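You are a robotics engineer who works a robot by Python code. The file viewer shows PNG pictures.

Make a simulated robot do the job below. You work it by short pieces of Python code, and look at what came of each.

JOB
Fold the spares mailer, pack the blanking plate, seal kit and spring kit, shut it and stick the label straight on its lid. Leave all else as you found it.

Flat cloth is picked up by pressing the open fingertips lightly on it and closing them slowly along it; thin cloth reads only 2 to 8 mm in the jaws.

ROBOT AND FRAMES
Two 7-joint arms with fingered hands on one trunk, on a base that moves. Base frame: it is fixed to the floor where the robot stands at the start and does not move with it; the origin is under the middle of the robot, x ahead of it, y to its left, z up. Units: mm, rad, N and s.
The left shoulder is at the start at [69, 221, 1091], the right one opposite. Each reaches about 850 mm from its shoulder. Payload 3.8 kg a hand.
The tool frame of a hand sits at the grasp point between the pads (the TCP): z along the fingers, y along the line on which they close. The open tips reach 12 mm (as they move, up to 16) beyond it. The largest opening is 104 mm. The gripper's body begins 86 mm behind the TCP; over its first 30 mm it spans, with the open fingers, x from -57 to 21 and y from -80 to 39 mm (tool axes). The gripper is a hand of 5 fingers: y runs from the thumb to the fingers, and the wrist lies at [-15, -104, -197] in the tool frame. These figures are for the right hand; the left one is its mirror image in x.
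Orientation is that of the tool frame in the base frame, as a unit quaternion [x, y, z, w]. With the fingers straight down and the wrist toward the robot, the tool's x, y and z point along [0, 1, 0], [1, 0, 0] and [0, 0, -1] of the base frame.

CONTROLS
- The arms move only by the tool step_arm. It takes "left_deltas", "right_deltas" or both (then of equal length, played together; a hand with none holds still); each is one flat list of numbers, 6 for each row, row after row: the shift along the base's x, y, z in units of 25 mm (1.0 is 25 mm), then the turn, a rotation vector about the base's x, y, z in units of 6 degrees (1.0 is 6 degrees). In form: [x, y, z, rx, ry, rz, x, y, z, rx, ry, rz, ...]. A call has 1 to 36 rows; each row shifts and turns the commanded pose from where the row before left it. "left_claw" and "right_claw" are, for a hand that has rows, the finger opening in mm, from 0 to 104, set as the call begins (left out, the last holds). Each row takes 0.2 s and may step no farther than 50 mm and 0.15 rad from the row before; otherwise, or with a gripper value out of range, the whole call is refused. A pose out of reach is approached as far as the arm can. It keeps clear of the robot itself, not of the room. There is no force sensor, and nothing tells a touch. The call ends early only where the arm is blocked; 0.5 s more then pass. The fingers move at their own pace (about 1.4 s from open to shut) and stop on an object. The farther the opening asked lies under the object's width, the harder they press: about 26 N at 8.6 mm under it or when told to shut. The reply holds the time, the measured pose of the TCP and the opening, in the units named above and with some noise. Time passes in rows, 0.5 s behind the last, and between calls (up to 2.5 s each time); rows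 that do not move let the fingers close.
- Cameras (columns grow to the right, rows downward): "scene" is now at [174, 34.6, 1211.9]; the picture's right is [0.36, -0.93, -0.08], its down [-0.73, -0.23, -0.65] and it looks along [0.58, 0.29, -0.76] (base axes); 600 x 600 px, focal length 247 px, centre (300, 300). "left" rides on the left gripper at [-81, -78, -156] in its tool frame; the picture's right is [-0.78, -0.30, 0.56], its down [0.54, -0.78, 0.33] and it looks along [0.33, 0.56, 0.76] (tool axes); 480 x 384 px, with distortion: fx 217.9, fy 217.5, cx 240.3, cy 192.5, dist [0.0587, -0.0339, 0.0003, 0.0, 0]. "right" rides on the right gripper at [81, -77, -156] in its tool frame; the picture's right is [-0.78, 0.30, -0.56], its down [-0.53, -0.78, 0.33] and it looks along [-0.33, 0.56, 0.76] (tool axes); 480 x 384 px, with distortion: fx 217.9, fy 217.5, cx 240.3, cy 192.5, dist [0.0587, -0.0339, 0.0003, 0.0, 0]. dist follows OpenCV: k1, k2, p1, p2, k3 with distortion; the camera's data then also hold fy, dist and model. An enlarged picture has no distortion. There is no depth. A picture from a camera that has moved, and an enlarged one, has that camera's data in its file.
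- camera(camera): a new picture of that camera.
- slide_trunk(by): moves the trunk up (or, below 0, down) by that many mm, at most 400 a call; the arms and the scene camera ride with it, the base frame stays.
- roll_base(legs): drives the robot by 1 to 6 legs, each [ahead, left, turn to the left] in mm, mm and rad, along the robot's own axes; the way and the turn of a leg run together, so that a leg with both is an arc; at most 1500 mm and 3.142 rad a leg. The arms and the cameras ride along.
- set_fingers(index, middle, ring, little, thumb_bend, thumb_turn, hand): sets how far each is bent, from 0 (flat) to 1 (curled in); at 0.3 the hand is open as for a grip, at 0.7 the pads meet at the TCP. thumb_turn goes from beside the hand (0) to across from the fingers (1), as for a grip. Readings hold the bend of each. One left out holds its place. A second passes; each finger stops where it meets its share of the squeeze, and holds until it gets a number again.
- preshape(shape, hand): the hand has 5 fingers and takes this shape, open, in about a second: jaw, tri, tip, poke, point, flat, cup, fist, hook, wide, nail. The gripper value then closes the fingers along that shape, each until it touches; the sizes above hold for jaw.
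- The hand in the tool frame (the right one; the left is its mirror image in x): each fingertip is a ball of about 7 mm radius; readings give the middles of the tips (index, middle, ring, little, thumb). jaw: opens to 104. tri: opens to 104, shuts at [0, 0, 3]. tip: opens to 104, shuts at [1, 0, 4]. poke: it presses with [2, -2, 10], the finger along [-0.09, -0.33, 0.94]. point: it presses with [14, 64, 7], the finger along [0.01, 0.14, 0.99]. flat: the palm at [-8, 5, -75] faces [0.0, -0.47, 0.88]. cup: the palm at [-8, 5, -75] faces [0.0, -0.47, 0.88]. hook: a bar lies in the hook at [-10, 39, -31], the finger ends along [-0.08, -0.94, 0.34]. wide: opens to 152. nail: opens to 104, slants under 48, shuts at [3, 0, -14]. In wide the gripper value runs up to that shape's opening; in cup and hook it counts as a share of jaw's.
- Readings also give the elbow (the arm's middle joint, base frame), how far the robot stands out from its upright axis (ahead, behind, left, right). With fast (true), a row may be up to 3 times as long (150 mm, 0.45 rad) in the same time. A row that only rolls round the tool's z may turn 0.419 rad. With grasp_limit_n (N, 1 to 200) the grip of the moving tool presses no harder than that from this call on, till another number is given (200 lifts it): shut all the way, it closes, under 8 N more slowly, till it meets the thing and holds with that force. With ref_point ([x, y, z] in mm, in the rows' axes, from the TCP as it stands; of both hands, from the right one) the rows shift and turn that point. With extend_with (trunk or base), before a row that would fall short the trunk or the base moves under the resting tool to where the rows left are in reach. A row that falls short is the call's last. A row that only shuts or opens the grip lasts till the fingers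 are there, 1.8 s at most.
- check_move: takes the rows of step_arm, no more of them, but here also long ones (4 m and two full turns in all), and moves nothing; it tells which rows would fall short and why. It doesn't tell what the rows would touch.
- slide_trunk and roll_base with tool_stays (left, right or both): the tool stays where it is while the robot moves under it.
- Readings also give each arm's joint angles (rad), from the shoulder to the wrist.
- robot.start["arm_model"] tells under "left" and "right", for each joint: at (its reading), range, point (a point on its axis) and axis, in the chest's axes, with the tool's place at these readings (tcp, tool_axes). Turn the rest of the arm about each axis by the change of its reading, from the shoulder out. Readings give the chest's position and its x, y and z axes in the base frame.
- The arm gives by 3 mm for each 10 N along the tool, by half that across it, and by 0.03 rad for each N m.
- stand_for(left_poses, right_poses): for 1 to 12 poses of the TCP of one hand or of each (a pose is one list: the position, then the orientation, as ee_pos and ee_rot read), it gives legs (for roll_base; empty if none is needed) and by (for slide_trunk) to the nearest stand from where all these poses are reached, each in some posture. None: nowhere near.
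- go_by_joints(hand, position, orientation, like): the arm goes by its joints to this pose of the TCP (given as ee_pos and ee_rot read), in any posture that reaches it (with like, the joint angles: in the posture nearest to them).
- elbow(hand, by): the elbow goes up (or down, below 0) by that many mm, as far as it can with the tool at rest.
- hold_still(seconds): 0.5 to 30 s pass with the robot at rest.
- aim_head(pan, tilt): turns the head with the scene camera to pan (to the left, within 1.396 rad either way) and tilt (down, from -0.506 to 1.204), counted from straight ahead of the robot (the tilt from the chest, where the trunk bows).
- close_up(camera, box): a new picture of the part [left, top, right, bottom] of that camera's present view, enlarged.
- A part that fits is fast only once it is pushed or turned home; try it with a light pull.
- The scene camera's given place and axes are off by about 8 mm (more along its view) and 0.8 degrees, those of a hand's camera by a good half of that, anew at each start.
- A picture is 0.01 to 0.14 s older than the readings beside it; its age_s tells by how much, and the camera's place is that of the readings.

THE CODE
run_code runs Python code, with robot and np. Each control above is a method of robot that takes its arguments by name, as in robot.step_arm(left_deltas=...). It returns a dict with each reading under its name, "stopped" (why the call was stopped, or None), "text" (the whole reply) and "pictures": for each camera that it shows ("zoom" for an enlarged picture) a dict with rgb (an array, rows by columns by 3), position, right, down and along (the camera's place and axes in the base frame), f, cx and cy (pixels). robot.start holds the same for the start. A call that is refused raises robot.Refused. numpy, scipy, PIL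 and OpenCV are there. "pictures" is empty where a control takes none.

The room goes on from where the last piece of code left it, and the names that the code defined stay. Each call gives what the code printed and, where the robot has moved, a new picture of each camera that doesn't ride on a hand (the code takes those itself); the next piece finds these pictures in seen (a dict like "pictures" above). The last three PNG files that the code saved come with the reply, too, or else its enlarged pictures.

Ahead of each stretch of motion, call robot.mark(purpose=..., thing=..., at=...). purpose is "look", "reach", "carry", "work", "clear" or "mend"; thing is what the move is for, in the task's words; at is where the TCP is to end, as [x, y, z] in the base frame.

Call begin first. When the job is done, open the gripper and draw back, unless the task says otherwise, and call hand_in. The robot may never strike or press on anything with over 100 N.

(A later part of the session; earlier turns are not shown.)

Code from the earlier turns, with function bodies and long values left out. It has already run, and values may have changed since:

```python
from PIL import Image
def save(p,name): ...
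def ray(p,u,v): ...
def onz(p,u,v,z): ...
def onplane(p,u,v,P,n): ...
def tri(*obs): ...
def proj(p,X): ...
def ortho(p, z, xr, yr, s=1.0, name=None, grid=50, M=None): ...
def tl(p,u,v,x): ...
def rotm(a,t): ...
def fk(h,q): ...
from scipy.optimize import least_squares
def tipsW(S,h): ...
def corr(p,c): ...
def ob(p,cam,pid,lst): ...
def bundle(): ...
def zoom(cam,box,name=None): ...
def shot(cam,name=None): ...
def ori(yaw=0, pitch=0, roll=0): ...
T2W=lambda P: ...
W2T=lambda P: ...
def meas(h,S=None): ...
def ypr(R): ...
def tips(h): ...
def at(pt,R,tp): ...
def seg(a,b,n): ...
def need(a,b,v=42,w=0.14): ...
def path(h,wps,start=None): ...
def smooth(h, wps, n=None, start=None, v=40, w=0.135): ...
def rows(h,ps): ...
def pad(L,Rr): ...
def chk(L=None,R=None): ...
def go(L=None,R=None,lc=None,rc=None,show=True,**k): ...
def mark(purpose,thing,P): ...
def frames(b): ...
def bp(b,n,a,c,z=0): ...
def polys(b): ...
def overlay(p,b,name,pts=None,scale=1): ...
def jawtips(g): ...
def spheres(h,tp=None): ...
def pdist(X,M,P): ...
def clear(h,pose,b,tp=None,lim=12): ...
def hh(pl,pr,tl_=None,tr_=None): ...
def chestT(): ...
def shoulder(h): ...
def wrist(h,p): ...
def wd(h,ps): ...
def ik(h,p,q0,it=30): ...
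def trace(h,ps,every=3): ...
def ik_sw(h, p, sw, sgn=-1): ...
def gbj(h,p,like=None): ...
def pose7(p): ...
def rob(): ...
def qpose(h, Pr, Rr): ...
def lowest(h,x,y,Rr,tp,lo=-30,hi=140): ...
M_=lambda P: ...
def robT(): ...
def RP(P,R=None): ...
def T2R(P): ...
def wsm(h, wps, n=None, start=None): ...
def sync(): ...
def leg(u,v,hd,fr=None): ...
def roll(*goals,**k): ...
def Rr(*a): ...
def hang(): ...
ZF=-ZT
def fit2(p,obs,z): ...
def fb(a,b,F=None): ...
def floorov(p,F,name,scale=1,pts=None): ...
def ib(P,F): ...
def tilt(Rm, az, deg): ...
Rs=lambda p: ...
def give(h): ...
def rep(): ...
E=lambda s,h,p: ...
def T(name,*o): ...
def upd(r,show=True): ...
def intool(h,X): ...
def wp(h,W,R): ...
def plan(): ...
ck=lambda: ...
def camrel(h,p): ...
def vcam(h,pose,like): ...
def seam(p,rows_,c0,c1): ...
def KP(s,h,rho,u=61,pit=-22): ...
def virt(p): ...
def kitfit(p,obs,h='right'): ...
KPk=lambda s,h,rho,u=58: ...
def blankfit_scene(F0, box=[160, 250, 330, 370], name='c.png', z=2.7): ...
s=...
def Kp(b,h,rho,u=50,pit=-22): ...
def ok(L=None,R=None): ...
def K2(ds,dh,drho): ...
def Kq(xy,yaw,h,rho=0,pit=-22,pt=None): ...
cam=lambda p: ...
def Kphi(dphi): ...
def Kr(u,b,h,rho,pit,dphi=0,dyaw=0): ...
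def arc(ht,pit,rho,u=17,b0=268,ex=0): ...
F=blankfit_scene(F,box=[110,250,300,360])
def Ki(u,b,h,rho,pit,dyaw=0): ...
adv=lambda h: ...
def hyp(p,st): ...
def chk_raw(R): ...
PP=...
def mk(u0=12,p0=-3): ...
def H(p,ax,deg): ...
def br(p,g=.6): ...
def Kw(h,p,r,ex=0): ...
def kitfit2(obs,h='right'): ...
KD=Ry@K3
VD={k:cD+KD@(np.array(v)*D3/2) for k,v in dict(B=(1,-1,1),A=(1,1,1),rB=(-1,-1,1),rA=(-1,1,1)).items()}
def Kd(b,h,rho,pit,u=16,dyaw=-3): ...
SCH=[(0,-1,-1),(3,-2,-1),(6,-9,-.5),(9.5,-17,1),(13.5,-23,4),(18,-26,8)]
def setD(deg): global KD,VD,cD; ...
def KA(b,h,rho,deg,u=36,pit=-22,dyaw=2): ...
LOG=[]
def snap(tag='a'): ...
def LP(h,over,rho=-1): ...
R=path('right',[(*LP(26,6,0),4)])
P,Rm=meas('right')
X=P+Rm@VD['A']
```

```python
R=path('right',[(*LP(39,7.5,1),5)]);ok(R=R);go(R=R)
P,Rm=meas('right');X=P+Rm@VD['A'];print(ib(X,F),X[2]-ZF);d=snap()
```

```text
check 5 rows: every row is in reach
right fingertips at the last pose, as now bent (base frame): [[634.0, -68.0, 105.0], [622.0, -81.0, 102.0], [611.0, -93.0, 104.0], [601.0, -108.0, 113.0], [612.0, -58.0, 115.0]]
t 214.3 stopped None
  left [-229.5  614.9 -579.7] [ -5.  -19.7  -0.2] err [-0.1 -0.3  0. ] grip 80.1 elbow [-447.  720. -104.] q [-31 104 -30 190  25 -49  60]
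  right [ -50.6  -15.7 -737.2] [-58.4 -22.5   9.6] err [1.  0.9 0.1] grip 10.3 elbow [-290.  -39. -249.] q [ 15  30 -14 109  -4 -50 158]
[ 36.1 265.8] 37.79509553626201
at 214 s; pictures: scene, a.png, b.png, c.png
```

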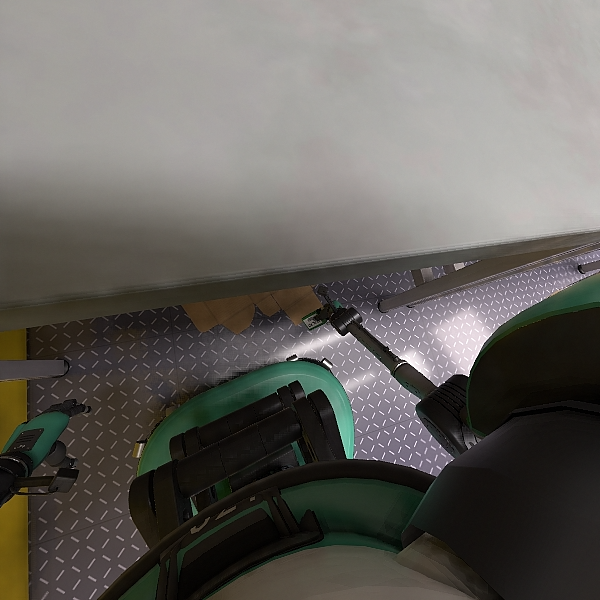

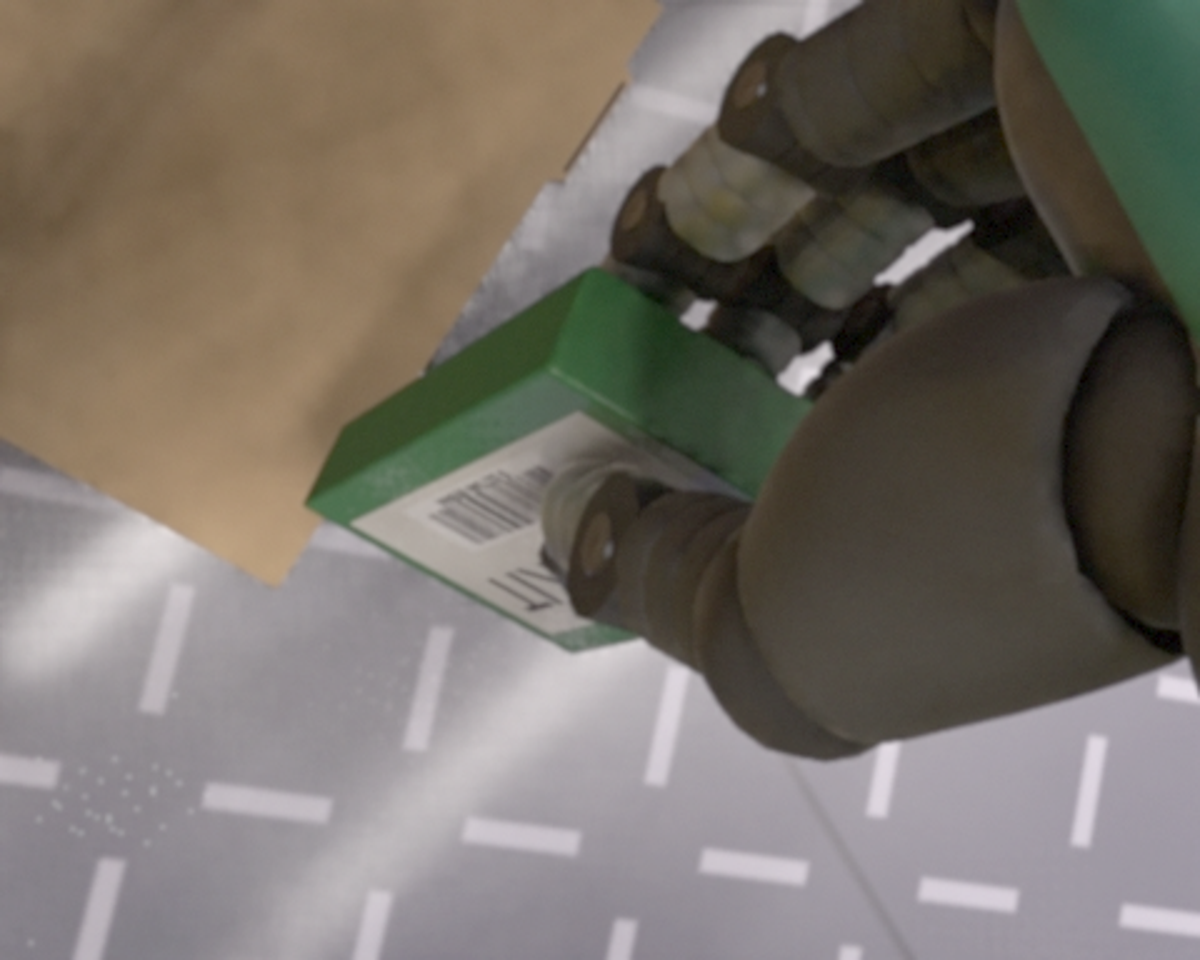

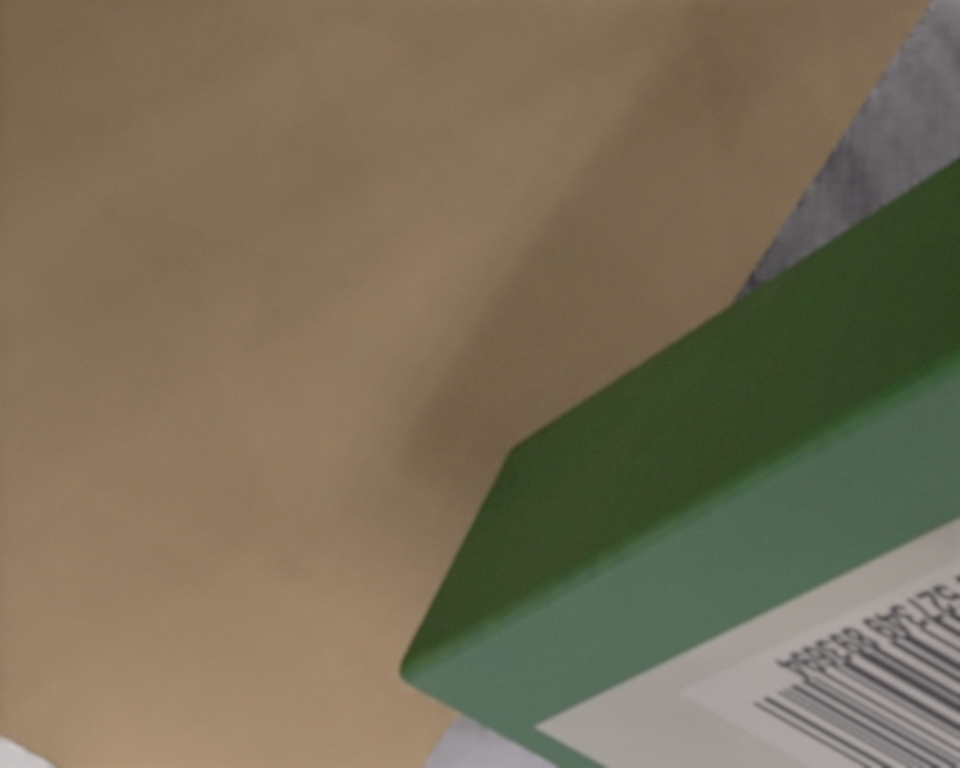

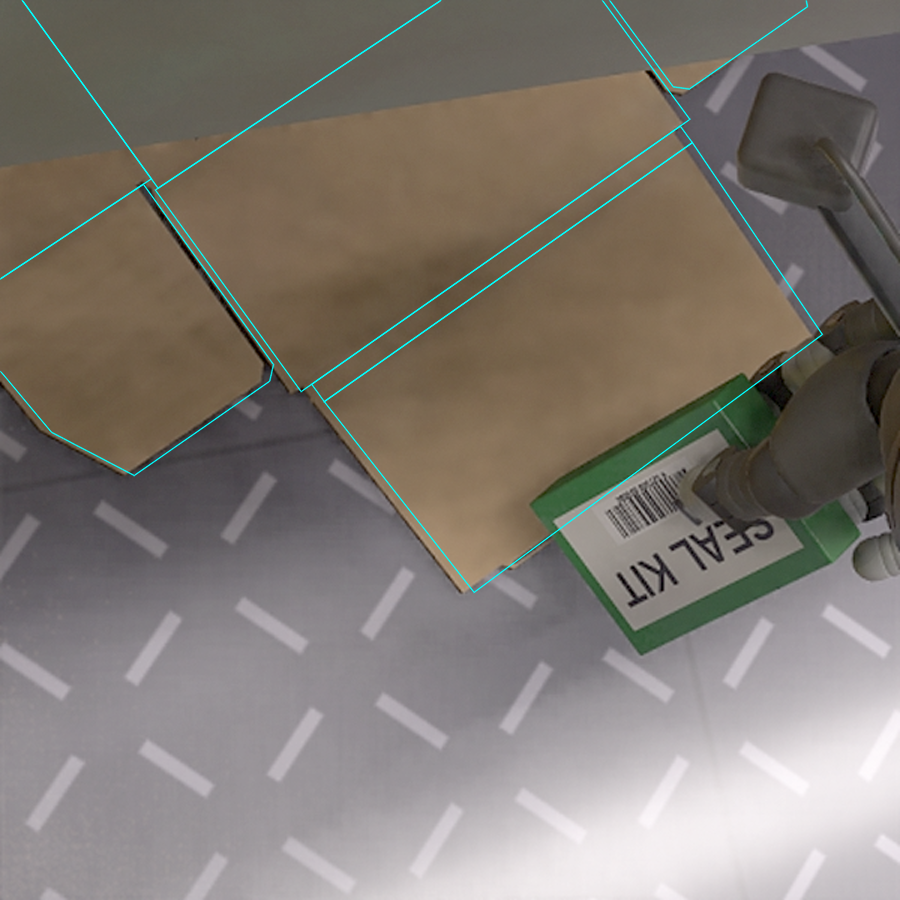

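```python
pk=LOG[-1]['k'];ps=LOG[-1]['s']
c,K3,D3=kitfit2([(pk,(1,-1,1),304/2.5,504/2.5,1),(pk,(1,-1,-1),552/2.5,368/2.5,1),(pk,(1,1,-1),590/2.5,265/2.5,1),(pk,(1,1,1),343/2.5,427/2.5,1),(pk,(-1,-1,1),572/2.5,654/2.5,1),(ps,(1,-1,1),530/1.5,504/1.5,1),(ps,(-1,-1,1),641/1.5,657/1.5,1),(ps,(-1,-1,-1),831/1.5,562/1.5,.5)])
pts=[]
for uv,ab in [((463,592),(70,273.3)),((128,476),(133,186.5)),((38,431),(145.5,162)),((290,393),(77,194.5)),((679,95),(-83,186.5))]:
    X=W2T(onz(ps,uv[0]/1.5,uv[1]/1.5,2.7));pts.append((ab,X));print(ab,ib(X,F))
s=least_squares(lambda f:np.r_[np.concatenate([ib(X,f)-ab for ab,X in pts]),fb(-70,-274,f)[0]-492.8,(fb(-70,-274,f)[1]-145)*.3],F);F=tuple(s.x);print(np.round(F,1),s.fun.round(1))
def KB(b,h,rho,deg,pit,u=49,dyaw=-3):
    setD(deg);Rk_=tilt(ori(F[2]-180+dyaw,pit),F[2]-90,rho);return at([*fb(u,b,F),ZF+h],Rk_@KD.T,VD['B'])
adv2=lambda h:h*h/230
SCH=[(0,0,-2,-1),(9,2.5,-1.5,-2),(12,5,-1,-11),(16,7.5,2,-20),(23,9.5,9,-20),(32,11,13,-20),(45,12,15,-20),(60,13,15,-20)]
PP=[KB(276.3-adv2(h),h-1.2,r,4+.75*o,p) for h,o,r,p in SCH]
print(np.array([wrist('right',p) for p in PP]).round())
for st in [(-418,248,10.3),(-450,250,10.3),(-450,280,10.3),(-470,250,10.3),(-440,300,10.3)]:
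    Hh=[hyp(p,st) for p in PP];print(st,wd('right',Hh),T2R(wrist('right',Hh[0])).round());print('  ',chk_raw([hyp(KB(280,30,0,0,-10),st)]+Hh))
```

```text
kit [-9.2 -0.4 32.6] [ 0.2 -3.3  2.9] [54.6 14.8 91. ] [ 0.6  0.5 -1.3 -0.4  1.2  0.5  1.   0.5  0.5 -0.3 -0.9 -0.1 -1.1 -1.2  0.9 -0.   0.1  2.6 -0.2 -0.5]
(70, 273.3) [ 72.8 271.9]
(133, 186.5) [134.7 185.6]
(145.5, 162) [148.6 159.4]
(77, 194.5) [ 80.1 192.9]
(-83, 186.5) [-78.8 186.2]
Traceback (most recent call last):
  File "code144", line 6, in <module>
    s=least_squares(lambda f:np.r_[np.concatenate([ib(X,f)-ab for ab,X in pts]),fb(-70,-274,f)[0]-492.8,(fb(-70,-274,f)[1]-145)*.3],F);F=tuple(s.x);print(np.round(F,1),s.fun.round(1))
  File "code144", line 6, in <lambda>
    s=least_squares(lambda f:np.r_[np.concatenate([ib(X,f)-ab for ab,X in pts]),fb(-70,-274,f)[0]-492.8,(fb(-70,-274,f)[1]-145)*.3],F);F=tuple(s.x);print(np.round(F,1),s.fun.round(1))
                                                                                ~~^^^^^^^^^^^^
  File "code30", line 9, in fb
    F=F or FB;t=np.radians(F[2]);return np.array([F[0]+a*np.cos(t)-b*np.sin(t),F[1]+a*np.sin(t)+b*np.cos(t)])
      ^^^^^^^
ValueError: The truth value of an array with more than one element is ambiguous. Use a.any() or a.all()
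at 214 s; pictures: none, as the robot has not moved
```

```python
s=least_squares(lambda f:np.r_[np.concatenate([ib(X,f)-ab for ab,X in pts]),fb(-70,-274,tuple(f))[0]-492.8,(fb(-70,-274,tuple(f))[1]-145)*.3],F);F=tuple(s.x);print(np.round(F,1),s.fun.round(1))
def KB(b,h,rho,deg,pit,u=49,dyaw=-3):
    setD(deg);Rk_=tilt(ori(F[2]-180+dyaw,pit),F[2]-90,rho);return at([*fb(u,b,F),ZF+h],Rk_@KD.T,VD['B'])
adv2=lambda h:h*h/230
SCH=[(0,0,-2,-1),(9,2.5,-1.5,-2),(12,5,-1,-11),(16,7.5,2,-20),(23,9.5,9,-20),(32,11,13,-20),(45,12,15,-20),(60,13,15,-20)]
PP=[KB(276.3-adv2(h),h-1.2,r,4+.75*o,p) for h,o,r,p in SCH]
print(np.array([wrist('right',p) for p in PP]).round())
for st in [(-418,248,10.3),(-450,250,10.3),(-450,280,10.3),(-470,250,10.3),(-440,300,10.3)]:
    Hh=[hyp(p,st) for p in PP];print(st,wd('right',Hh),T2R(wrist('right',Hh[0])).round());print('  ',chk_raw([hyp(KB(280,30,0,0,-10),st)]+Hh))
```

```text
[214.9  94.8 114.6] [-0.6 -0.1 -1.3  0.7  0.3 -0.9  0.1 -0.2  1.3  0.2  0.3  0.1]
[[-142.   89. -575.]
 [-148.   81. -566.]
 [-140.   37. -554.]
 [-142.  -13. -553.]
 [-176.  -28. -562.]
 [-194.  -36. -565.]
 [-200.  -38. -559.]
 [-196.  -36. -545.]]
(-418, 248, 10.3) [604. 594. 584. 586. 593. 596. 590. 576.] [ 243. -206.  275.]
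   right hand would fall short: row 2, 3 (row 2: the arm would meet the robot's body; short by 6.0 mm and 0.035 rad; another posture of the arm reaches the last pose; with extend_with the robot looks for a place from which the rows are in reach)
(-450, 250, 10.3) [609. 599. 590. 592. 597. 599. 592. 579.] [ 274. -214.  275.]
   every row is in reach
(-450, 280, 10.3) [609. 599. 591. 596. 602. 604. 598. 585.] [ 269. -243.  275.]
   every row is in reach
(-470, 250, 10.3) [613. 603. 594. 596. 600. 601. 595. 582.] [ 294. -217.  275.]
   every row is in reach
(-440, 300, 10.3) [607. 597. 592. 598. 605. 608. 602. 589.] [ 255. -261.  275.]
   every row is in reach
at 214 s; pictures: scene
```

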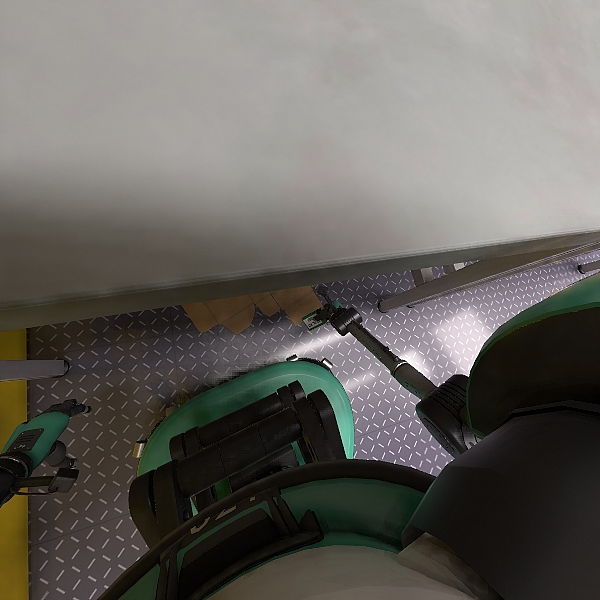

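```python
mark('mend','fallen mailer blank',KB(276.3,-1.2,-2,4,-1)[0])
roll((-450,248,10.3))
R=smooth('right',[KB(285,14,0,0,-6),KB(282,4,-1,0,-1)],6);R+=path('right',[(*KB(280,.3,-2,0,-1),2),(*KB(277.5,0,-2,1,-1),2),(*KB(276.8,-1.8,-2,4,-1),3)],R[-1]);print(wd('right',R));ok(R=R)
go(R=R)
P,Rm=meas('right');X=P+Rm@VD['B'];print(ib(X,F),X[2]-ZF);LOG=[];d=snap()
```

```text
t 215.6 stopped None
  left [-260.7  616.9 -580.6] [ -5.  -19.7  -0.2] err [0. 0. 0.] grip 80.1 elbow [-478.  720. -102.] q [-31 104 -30 190  25 -49  60]
  right [ -83.1  -14.7 -737. ] [-58.5 -22.4   9.5] err [0. 0. 0.] grip 10.3 elbow [-324.  -39. -247.] q [ 15  30 -14 109  -4 -50 158]
robot [-453.   247.2] 10.1 [370.0, 355.0, 547.0, 402.0]
[562. 566. 572. 580. 590. 603. 605. 608. 608. 608. 608. 608. 609.]
check 13 rows: every row is in reach
right fingertips at the last pose, as now bent (base frame): [[608.0, -55.0, 75.0], [596.0, -66.0, 73.0], [583.0, -78.0, 75.0], [570.0, -87.0, 86.0], [587.0, -41.0, 75.0]]
t 218.5 stopped None
  left [-260.5  616.9 -580.5] [ -5.  -19.7  -0.2] err [ 0.2 -0.1  0.1] grip 80.1 elbow [-481.  717. -102.] q [-31 104 -30 190  25 -49  60]
  right [ -71.     8.  -770.9] [-65.5  -0.6   5.6] err [-0.8 -1.7  0.8] grip 10.3 elbow [-265.   46. -271.] q [  42    5  -21   61 -109  -69  250]
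[ 47.6 278. ] -0.990644722550428
at 218 s; pictures: scene, a.png, b.png, c.png
```

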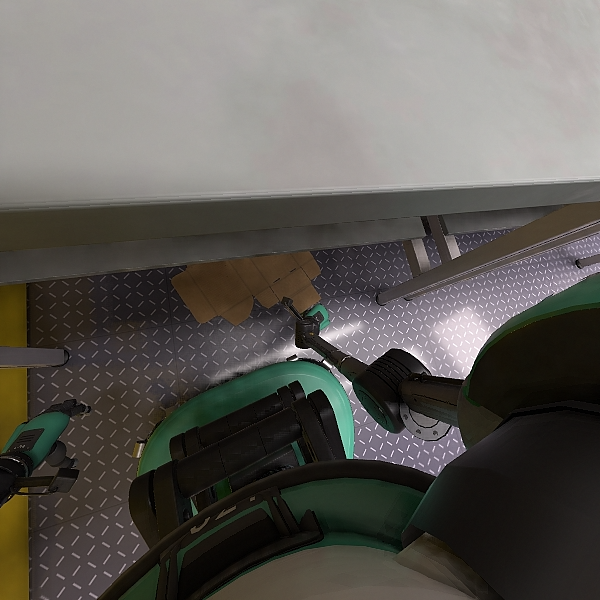

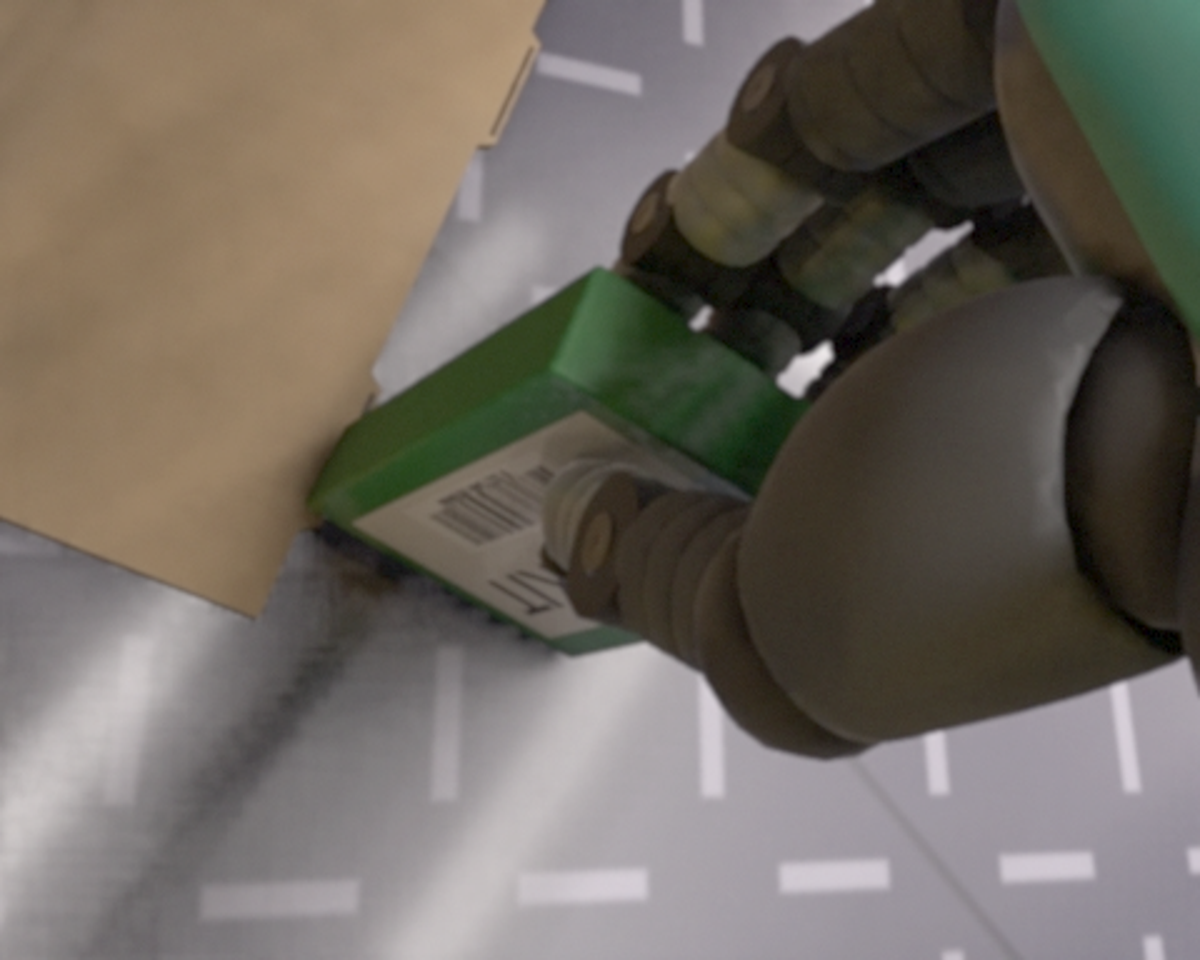

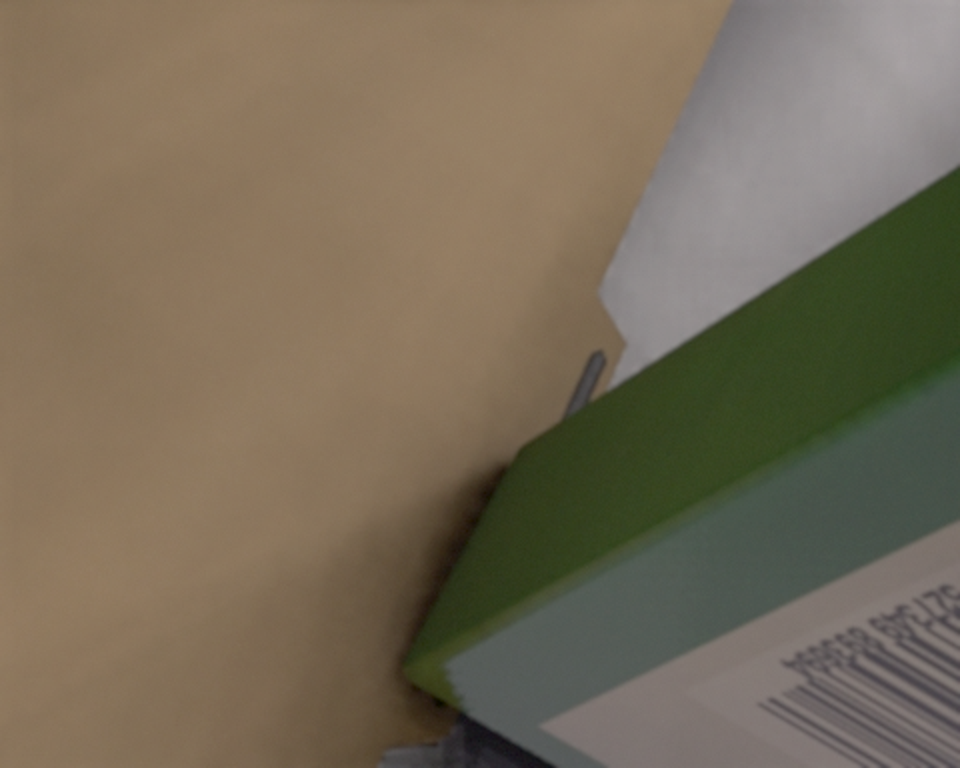

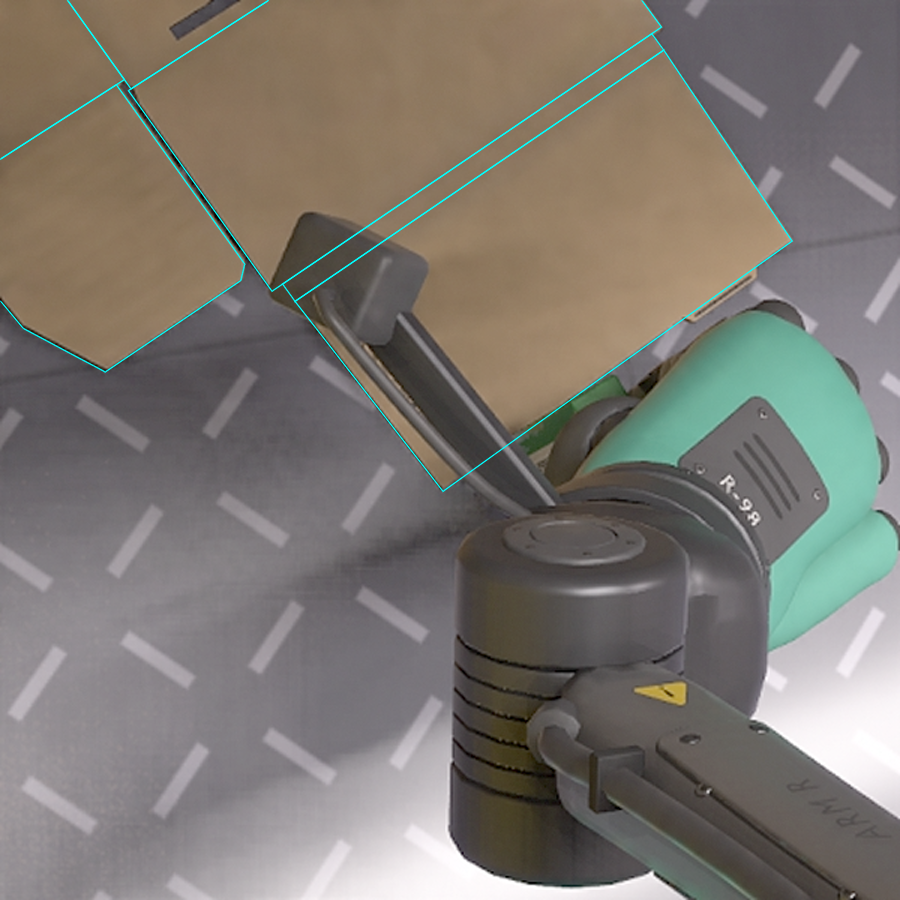

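```python
R=path('right',[(*KB(278,2.5,-1,0,-1),1),(*KB(281,1,-3,0,-1),2),(*KB(279.5,-4.5,-3,0,-1),3)]);ok(R=R);go(R=R)
P,Rm=meas('right');X=P+Rm@VD['B'];print(ib(X,F),X[2]-ZF);d=snap()
```

```text
check 6 rows: every row is in reach
right fingertips at the last pose, as now bent (base frame): [[607.0, -56.0, 72.0], [595.0, -68.0, 71.0], [582.0, -79.0, 75.0], [569.0, -88.0, 87.0], [586.0, -42.0, 72.0]]
t 220.0 stopped None
  left [-260.5  616.9 -580.5] [ -5.  -19.7  -0.2] err [ 0.2 -0.1  0.1] grip 80.1 elbow [-481.  717. -102.] q [-31 104 -30 190  25 -49  60]
  right [ -72.1    8.4 -775.2] [-65.5  -0.6   0.3] err [-0.9 -0.7 -0.7] grip 10.3 elbow [-249.   56. -272.] q [  48    3  -18   55 -104  -74  239]
[ 48.6 280.7] -5.196897781323742
at 220 s; pictures: scene, a.png, b.png, c.png
```

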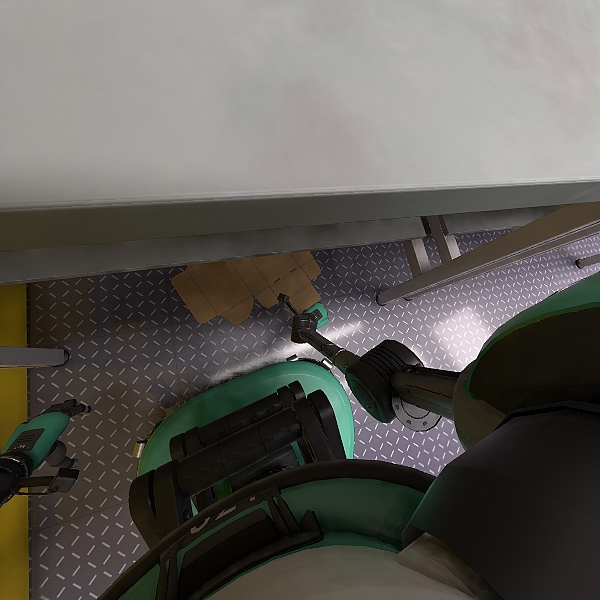

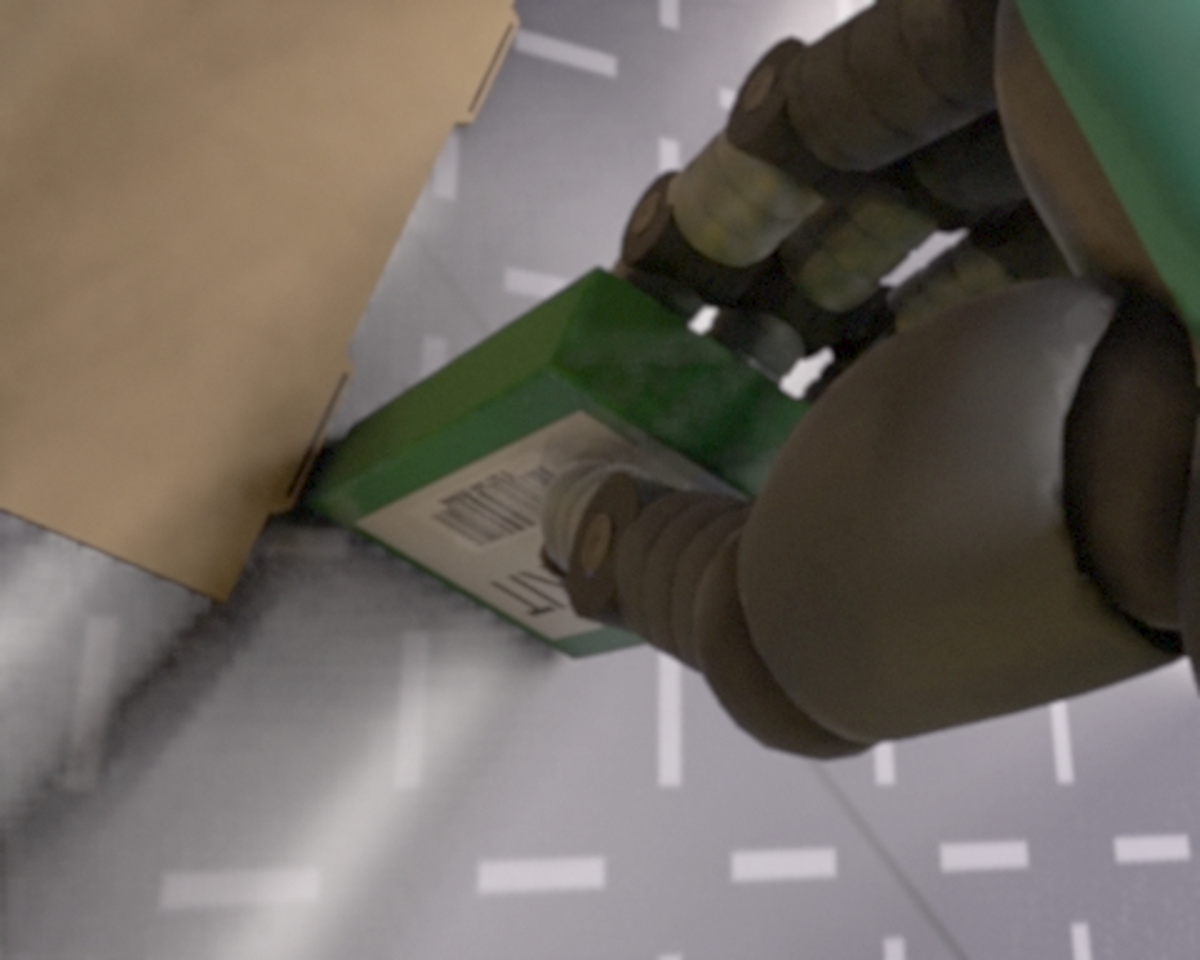

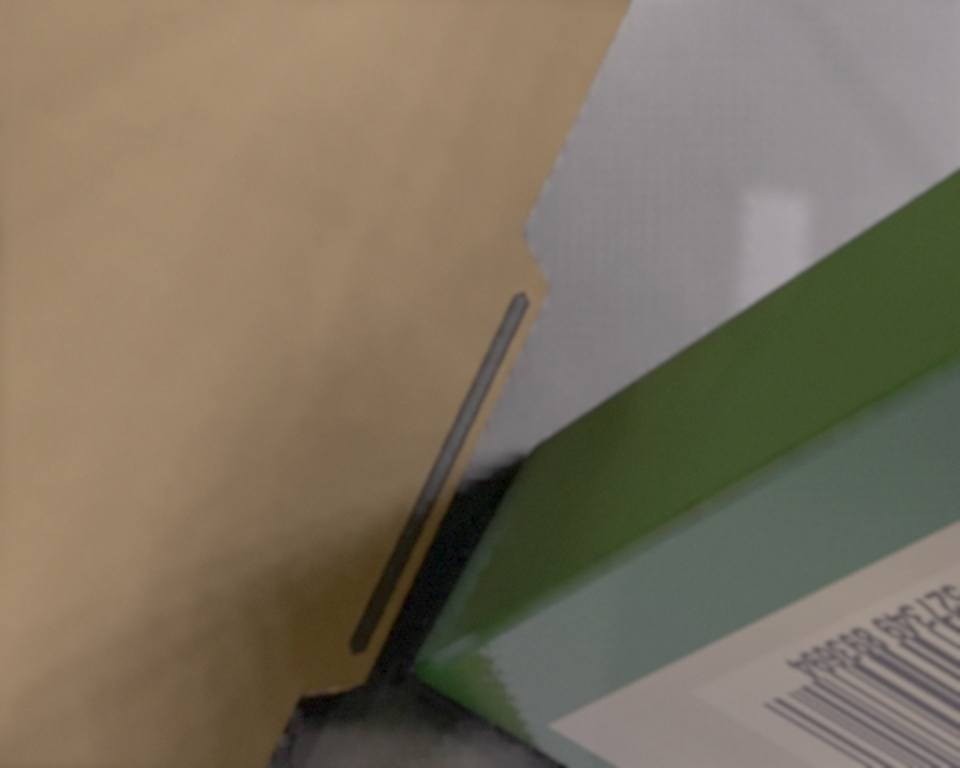

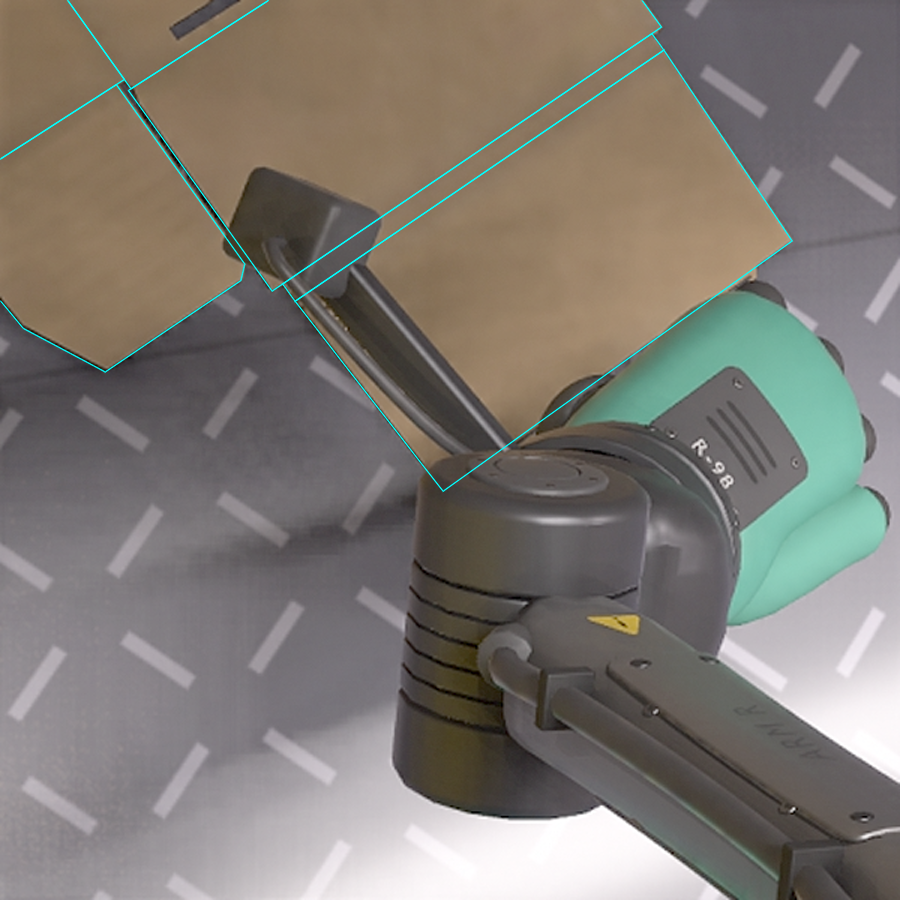

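```python
H0=-5.
def KS(h,o,r,p): return KB(277-adv2(max(h,0)),h+H0,r,4+.75*o,p,47)
R=path('right',[(*KB(277.5,-4.6,-3,0,-1,47),2),(*KS(-.6,0,-3,-1),3)]);ok(R=R);go(R=R)
P,Rm=meas('right');X=P+Rm@VD['B'];print(ib(X,F),X[2]-ZF);d=snap();Image.fromarray(br(d['z'])['rgb']).resize((960,768),Image.BICUBIC).save('d.png')
R=path('right',[(*KS(1.5,1,-3,-1),1),(*KS(9,3,-2,-2),3)]);ok(R=R);go(R=R)
P,Rm=meas('right');X=P+Rm@VD['B'];print(ib(X,F),X[2]-ZF);d=snap()
Image.fromarray(np.hstack([br(x['z'])['rgb'] for x in LOG[-2:]])).save('c.png')
```

```text
check 5 rows: every row is in reach
right fingertips at the last pose, as now bent (base frame): [[610.0, -56.0, 72.0], [597.0, -68.0, 70.0], [586.0, -78.0, 72.0], [572.0, -88.0, 83.0], [589.0, -41.0, 72.0]]
t 221.4 stopped None
  left [-260.6  616.9 -580.6] [ -5.  -19.7  -0.2] err [ 0.1 -0.   0. ] grip 80.1 elbow [-481.  717. -102.] q [-31 104 -30 190  25 -49  60]
  right [ -68.8    8.1 -775.5] [-65.8  -0.9   4.3] err [-0.6 -0.3 -0.3] grip 10.7 elbow [-253.   51. -271.] q [  46    5  -21   55 -108  -69  250]
[ 47.1 277.7] -5.9333897559209845
check 4 rows: every row is in reach
right fingertips at the last pose, as now bent (base frame): [[610.0, -57.0, 81.0], [597.0, -69.0, 79.0], [586.0, -79.0, 80.0], [572.0, -90.0, 90.0], [588.0, -44.0, 81.0]]
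t 222.6 stopped None
  left [-260.5  617.  -580.5] [ -5.  -19.7  -0.2] err [0.2 0.  0.1] grip 80.1 elbow [-481.  715. -100.] q [-31 104 -30 190  25 -49  60]
  right [ -69.     5.2 -766. ] [-65.5  -1.7   7.8] err [-0.2 -1.4 -0.2] grip 10.6 elbow [-278.   37. -269.] q [  36    7  -20   70 -107  -67  250]
[ 45.8 277.1] 3.8095039342190375
at 223 s; pictures: scene, a.png, b.png, c.png
```

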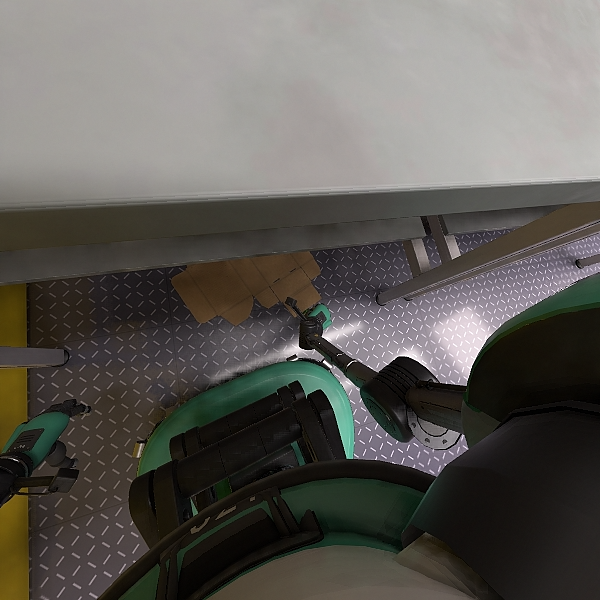

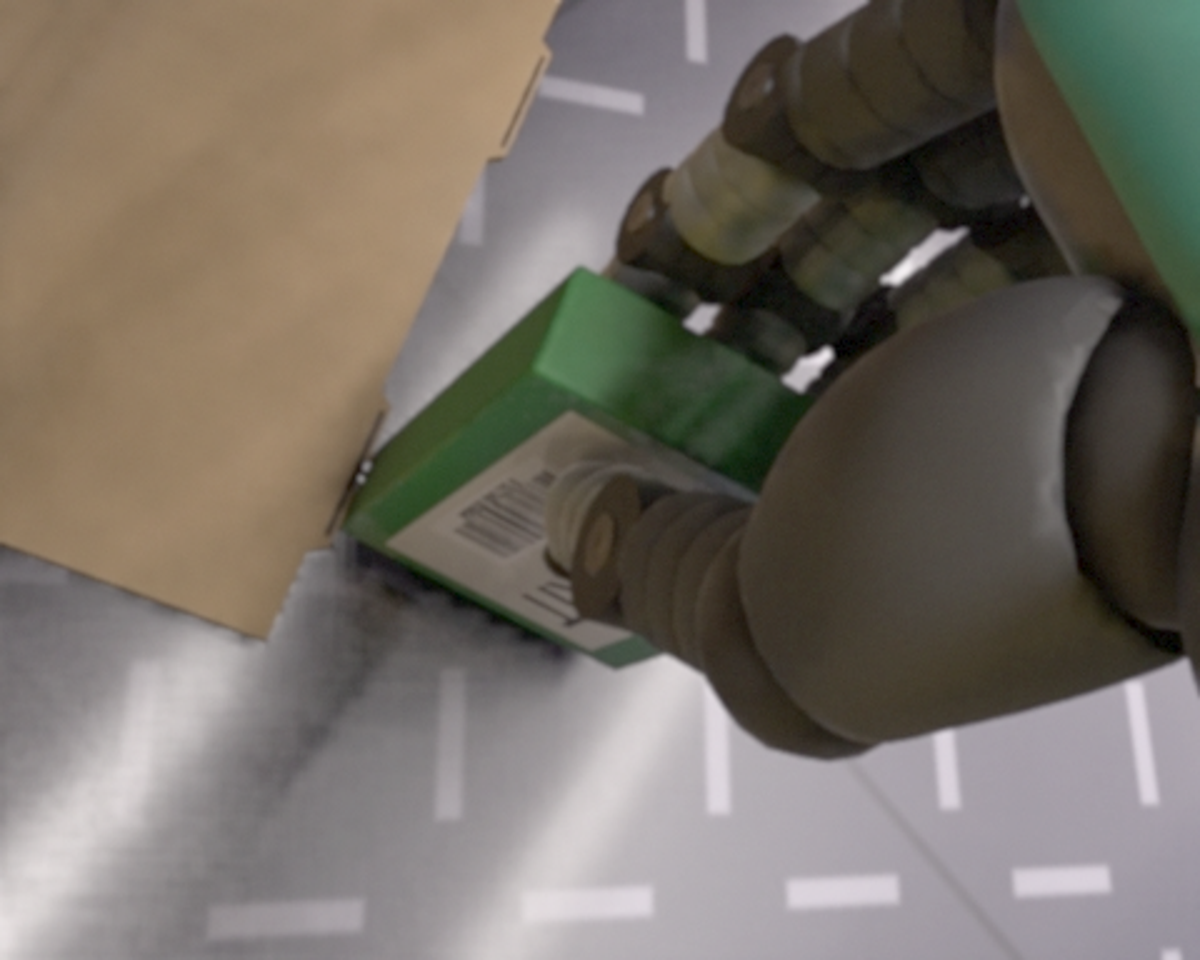

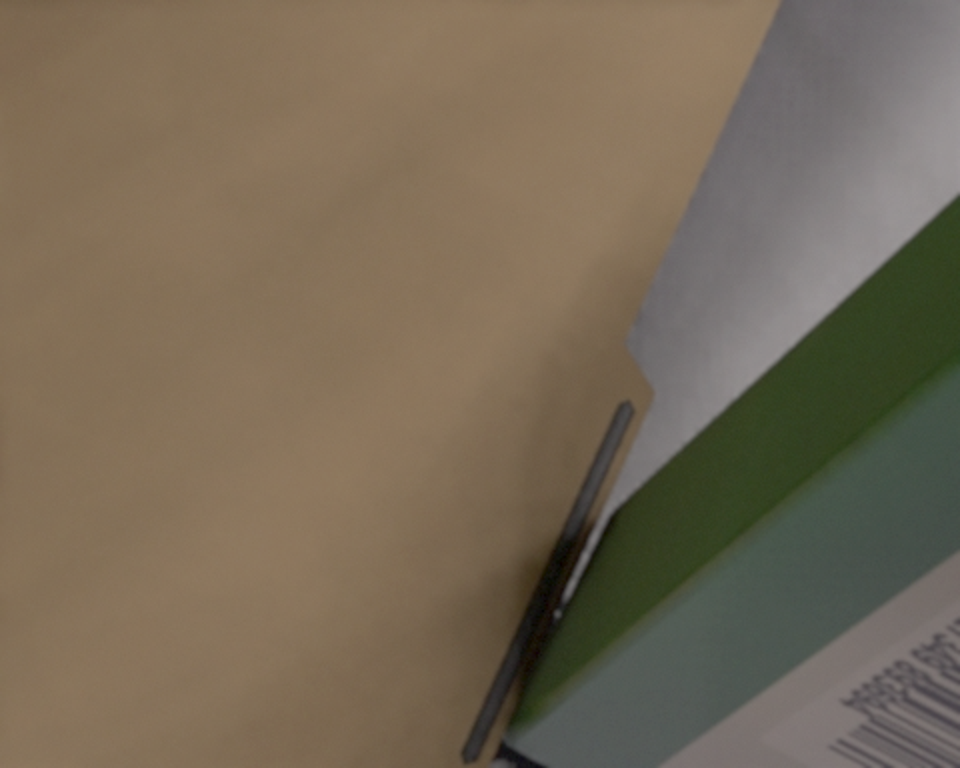

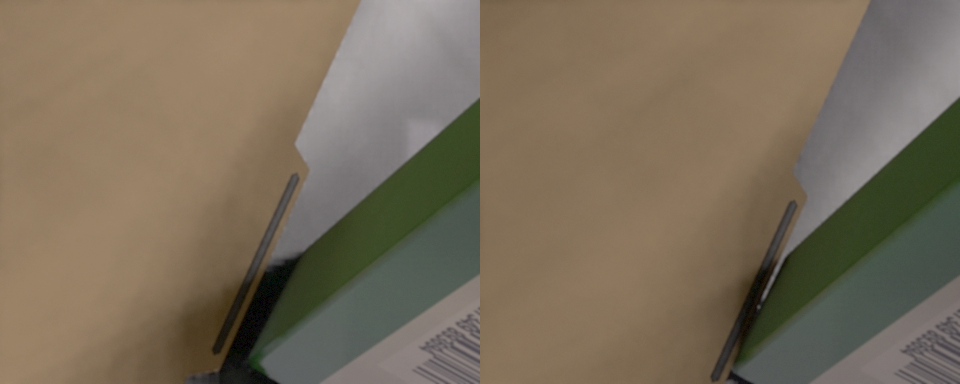

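```python
R=path('right',[(*KS(9.5,4.2,-2,-4),1),(*KS(12,6.5,-1,-12),4),(*KS(15,8.5,1,-21),4)]);ok(R=R);go(R=R)
P,Rm=meas('right');X=P+Rm@VD['B'];print(ib(X,F),X[2]-ZF);d=snap()
pr=zoom('right',[178,228,218,260]);Image.fromarray(br(pr)['rgb']).resize((960,768),Image.BICUBIC).save('b.png')
```

```text
check 9 rows: every row is in reach
right fingertips at the last pose, as now bent (base frame): [[624.0, -78.0, 76.0], [610.0, -88.0, 71.0], [598.0, -99.0, 70.0], [585.0, -112.0, 78.0], [602.0, -65.0, 83.0]]
t 224.8 stopped None
  left [-260.5  616.9 -580.5] [ -5.  -19.7  -0.2] err [ 0.2 -0.1  0.1] grip 80.1 elbow [-479.  718. -104.] q [-31 104 -30 190  25 -49  60]
  right [ -63.8  -18.5 -768. ] [-64.8 -20.6  15.8] err [-1.  0. -0.] grip 10.1 elbow [-284.  -21. -258.] q [ 31  27 -22  78 -34 -30 206]
[ 47.3 277. ] 9.926912565318844
at 225 s; pictures: scene, a.png, c.png, b.png
```

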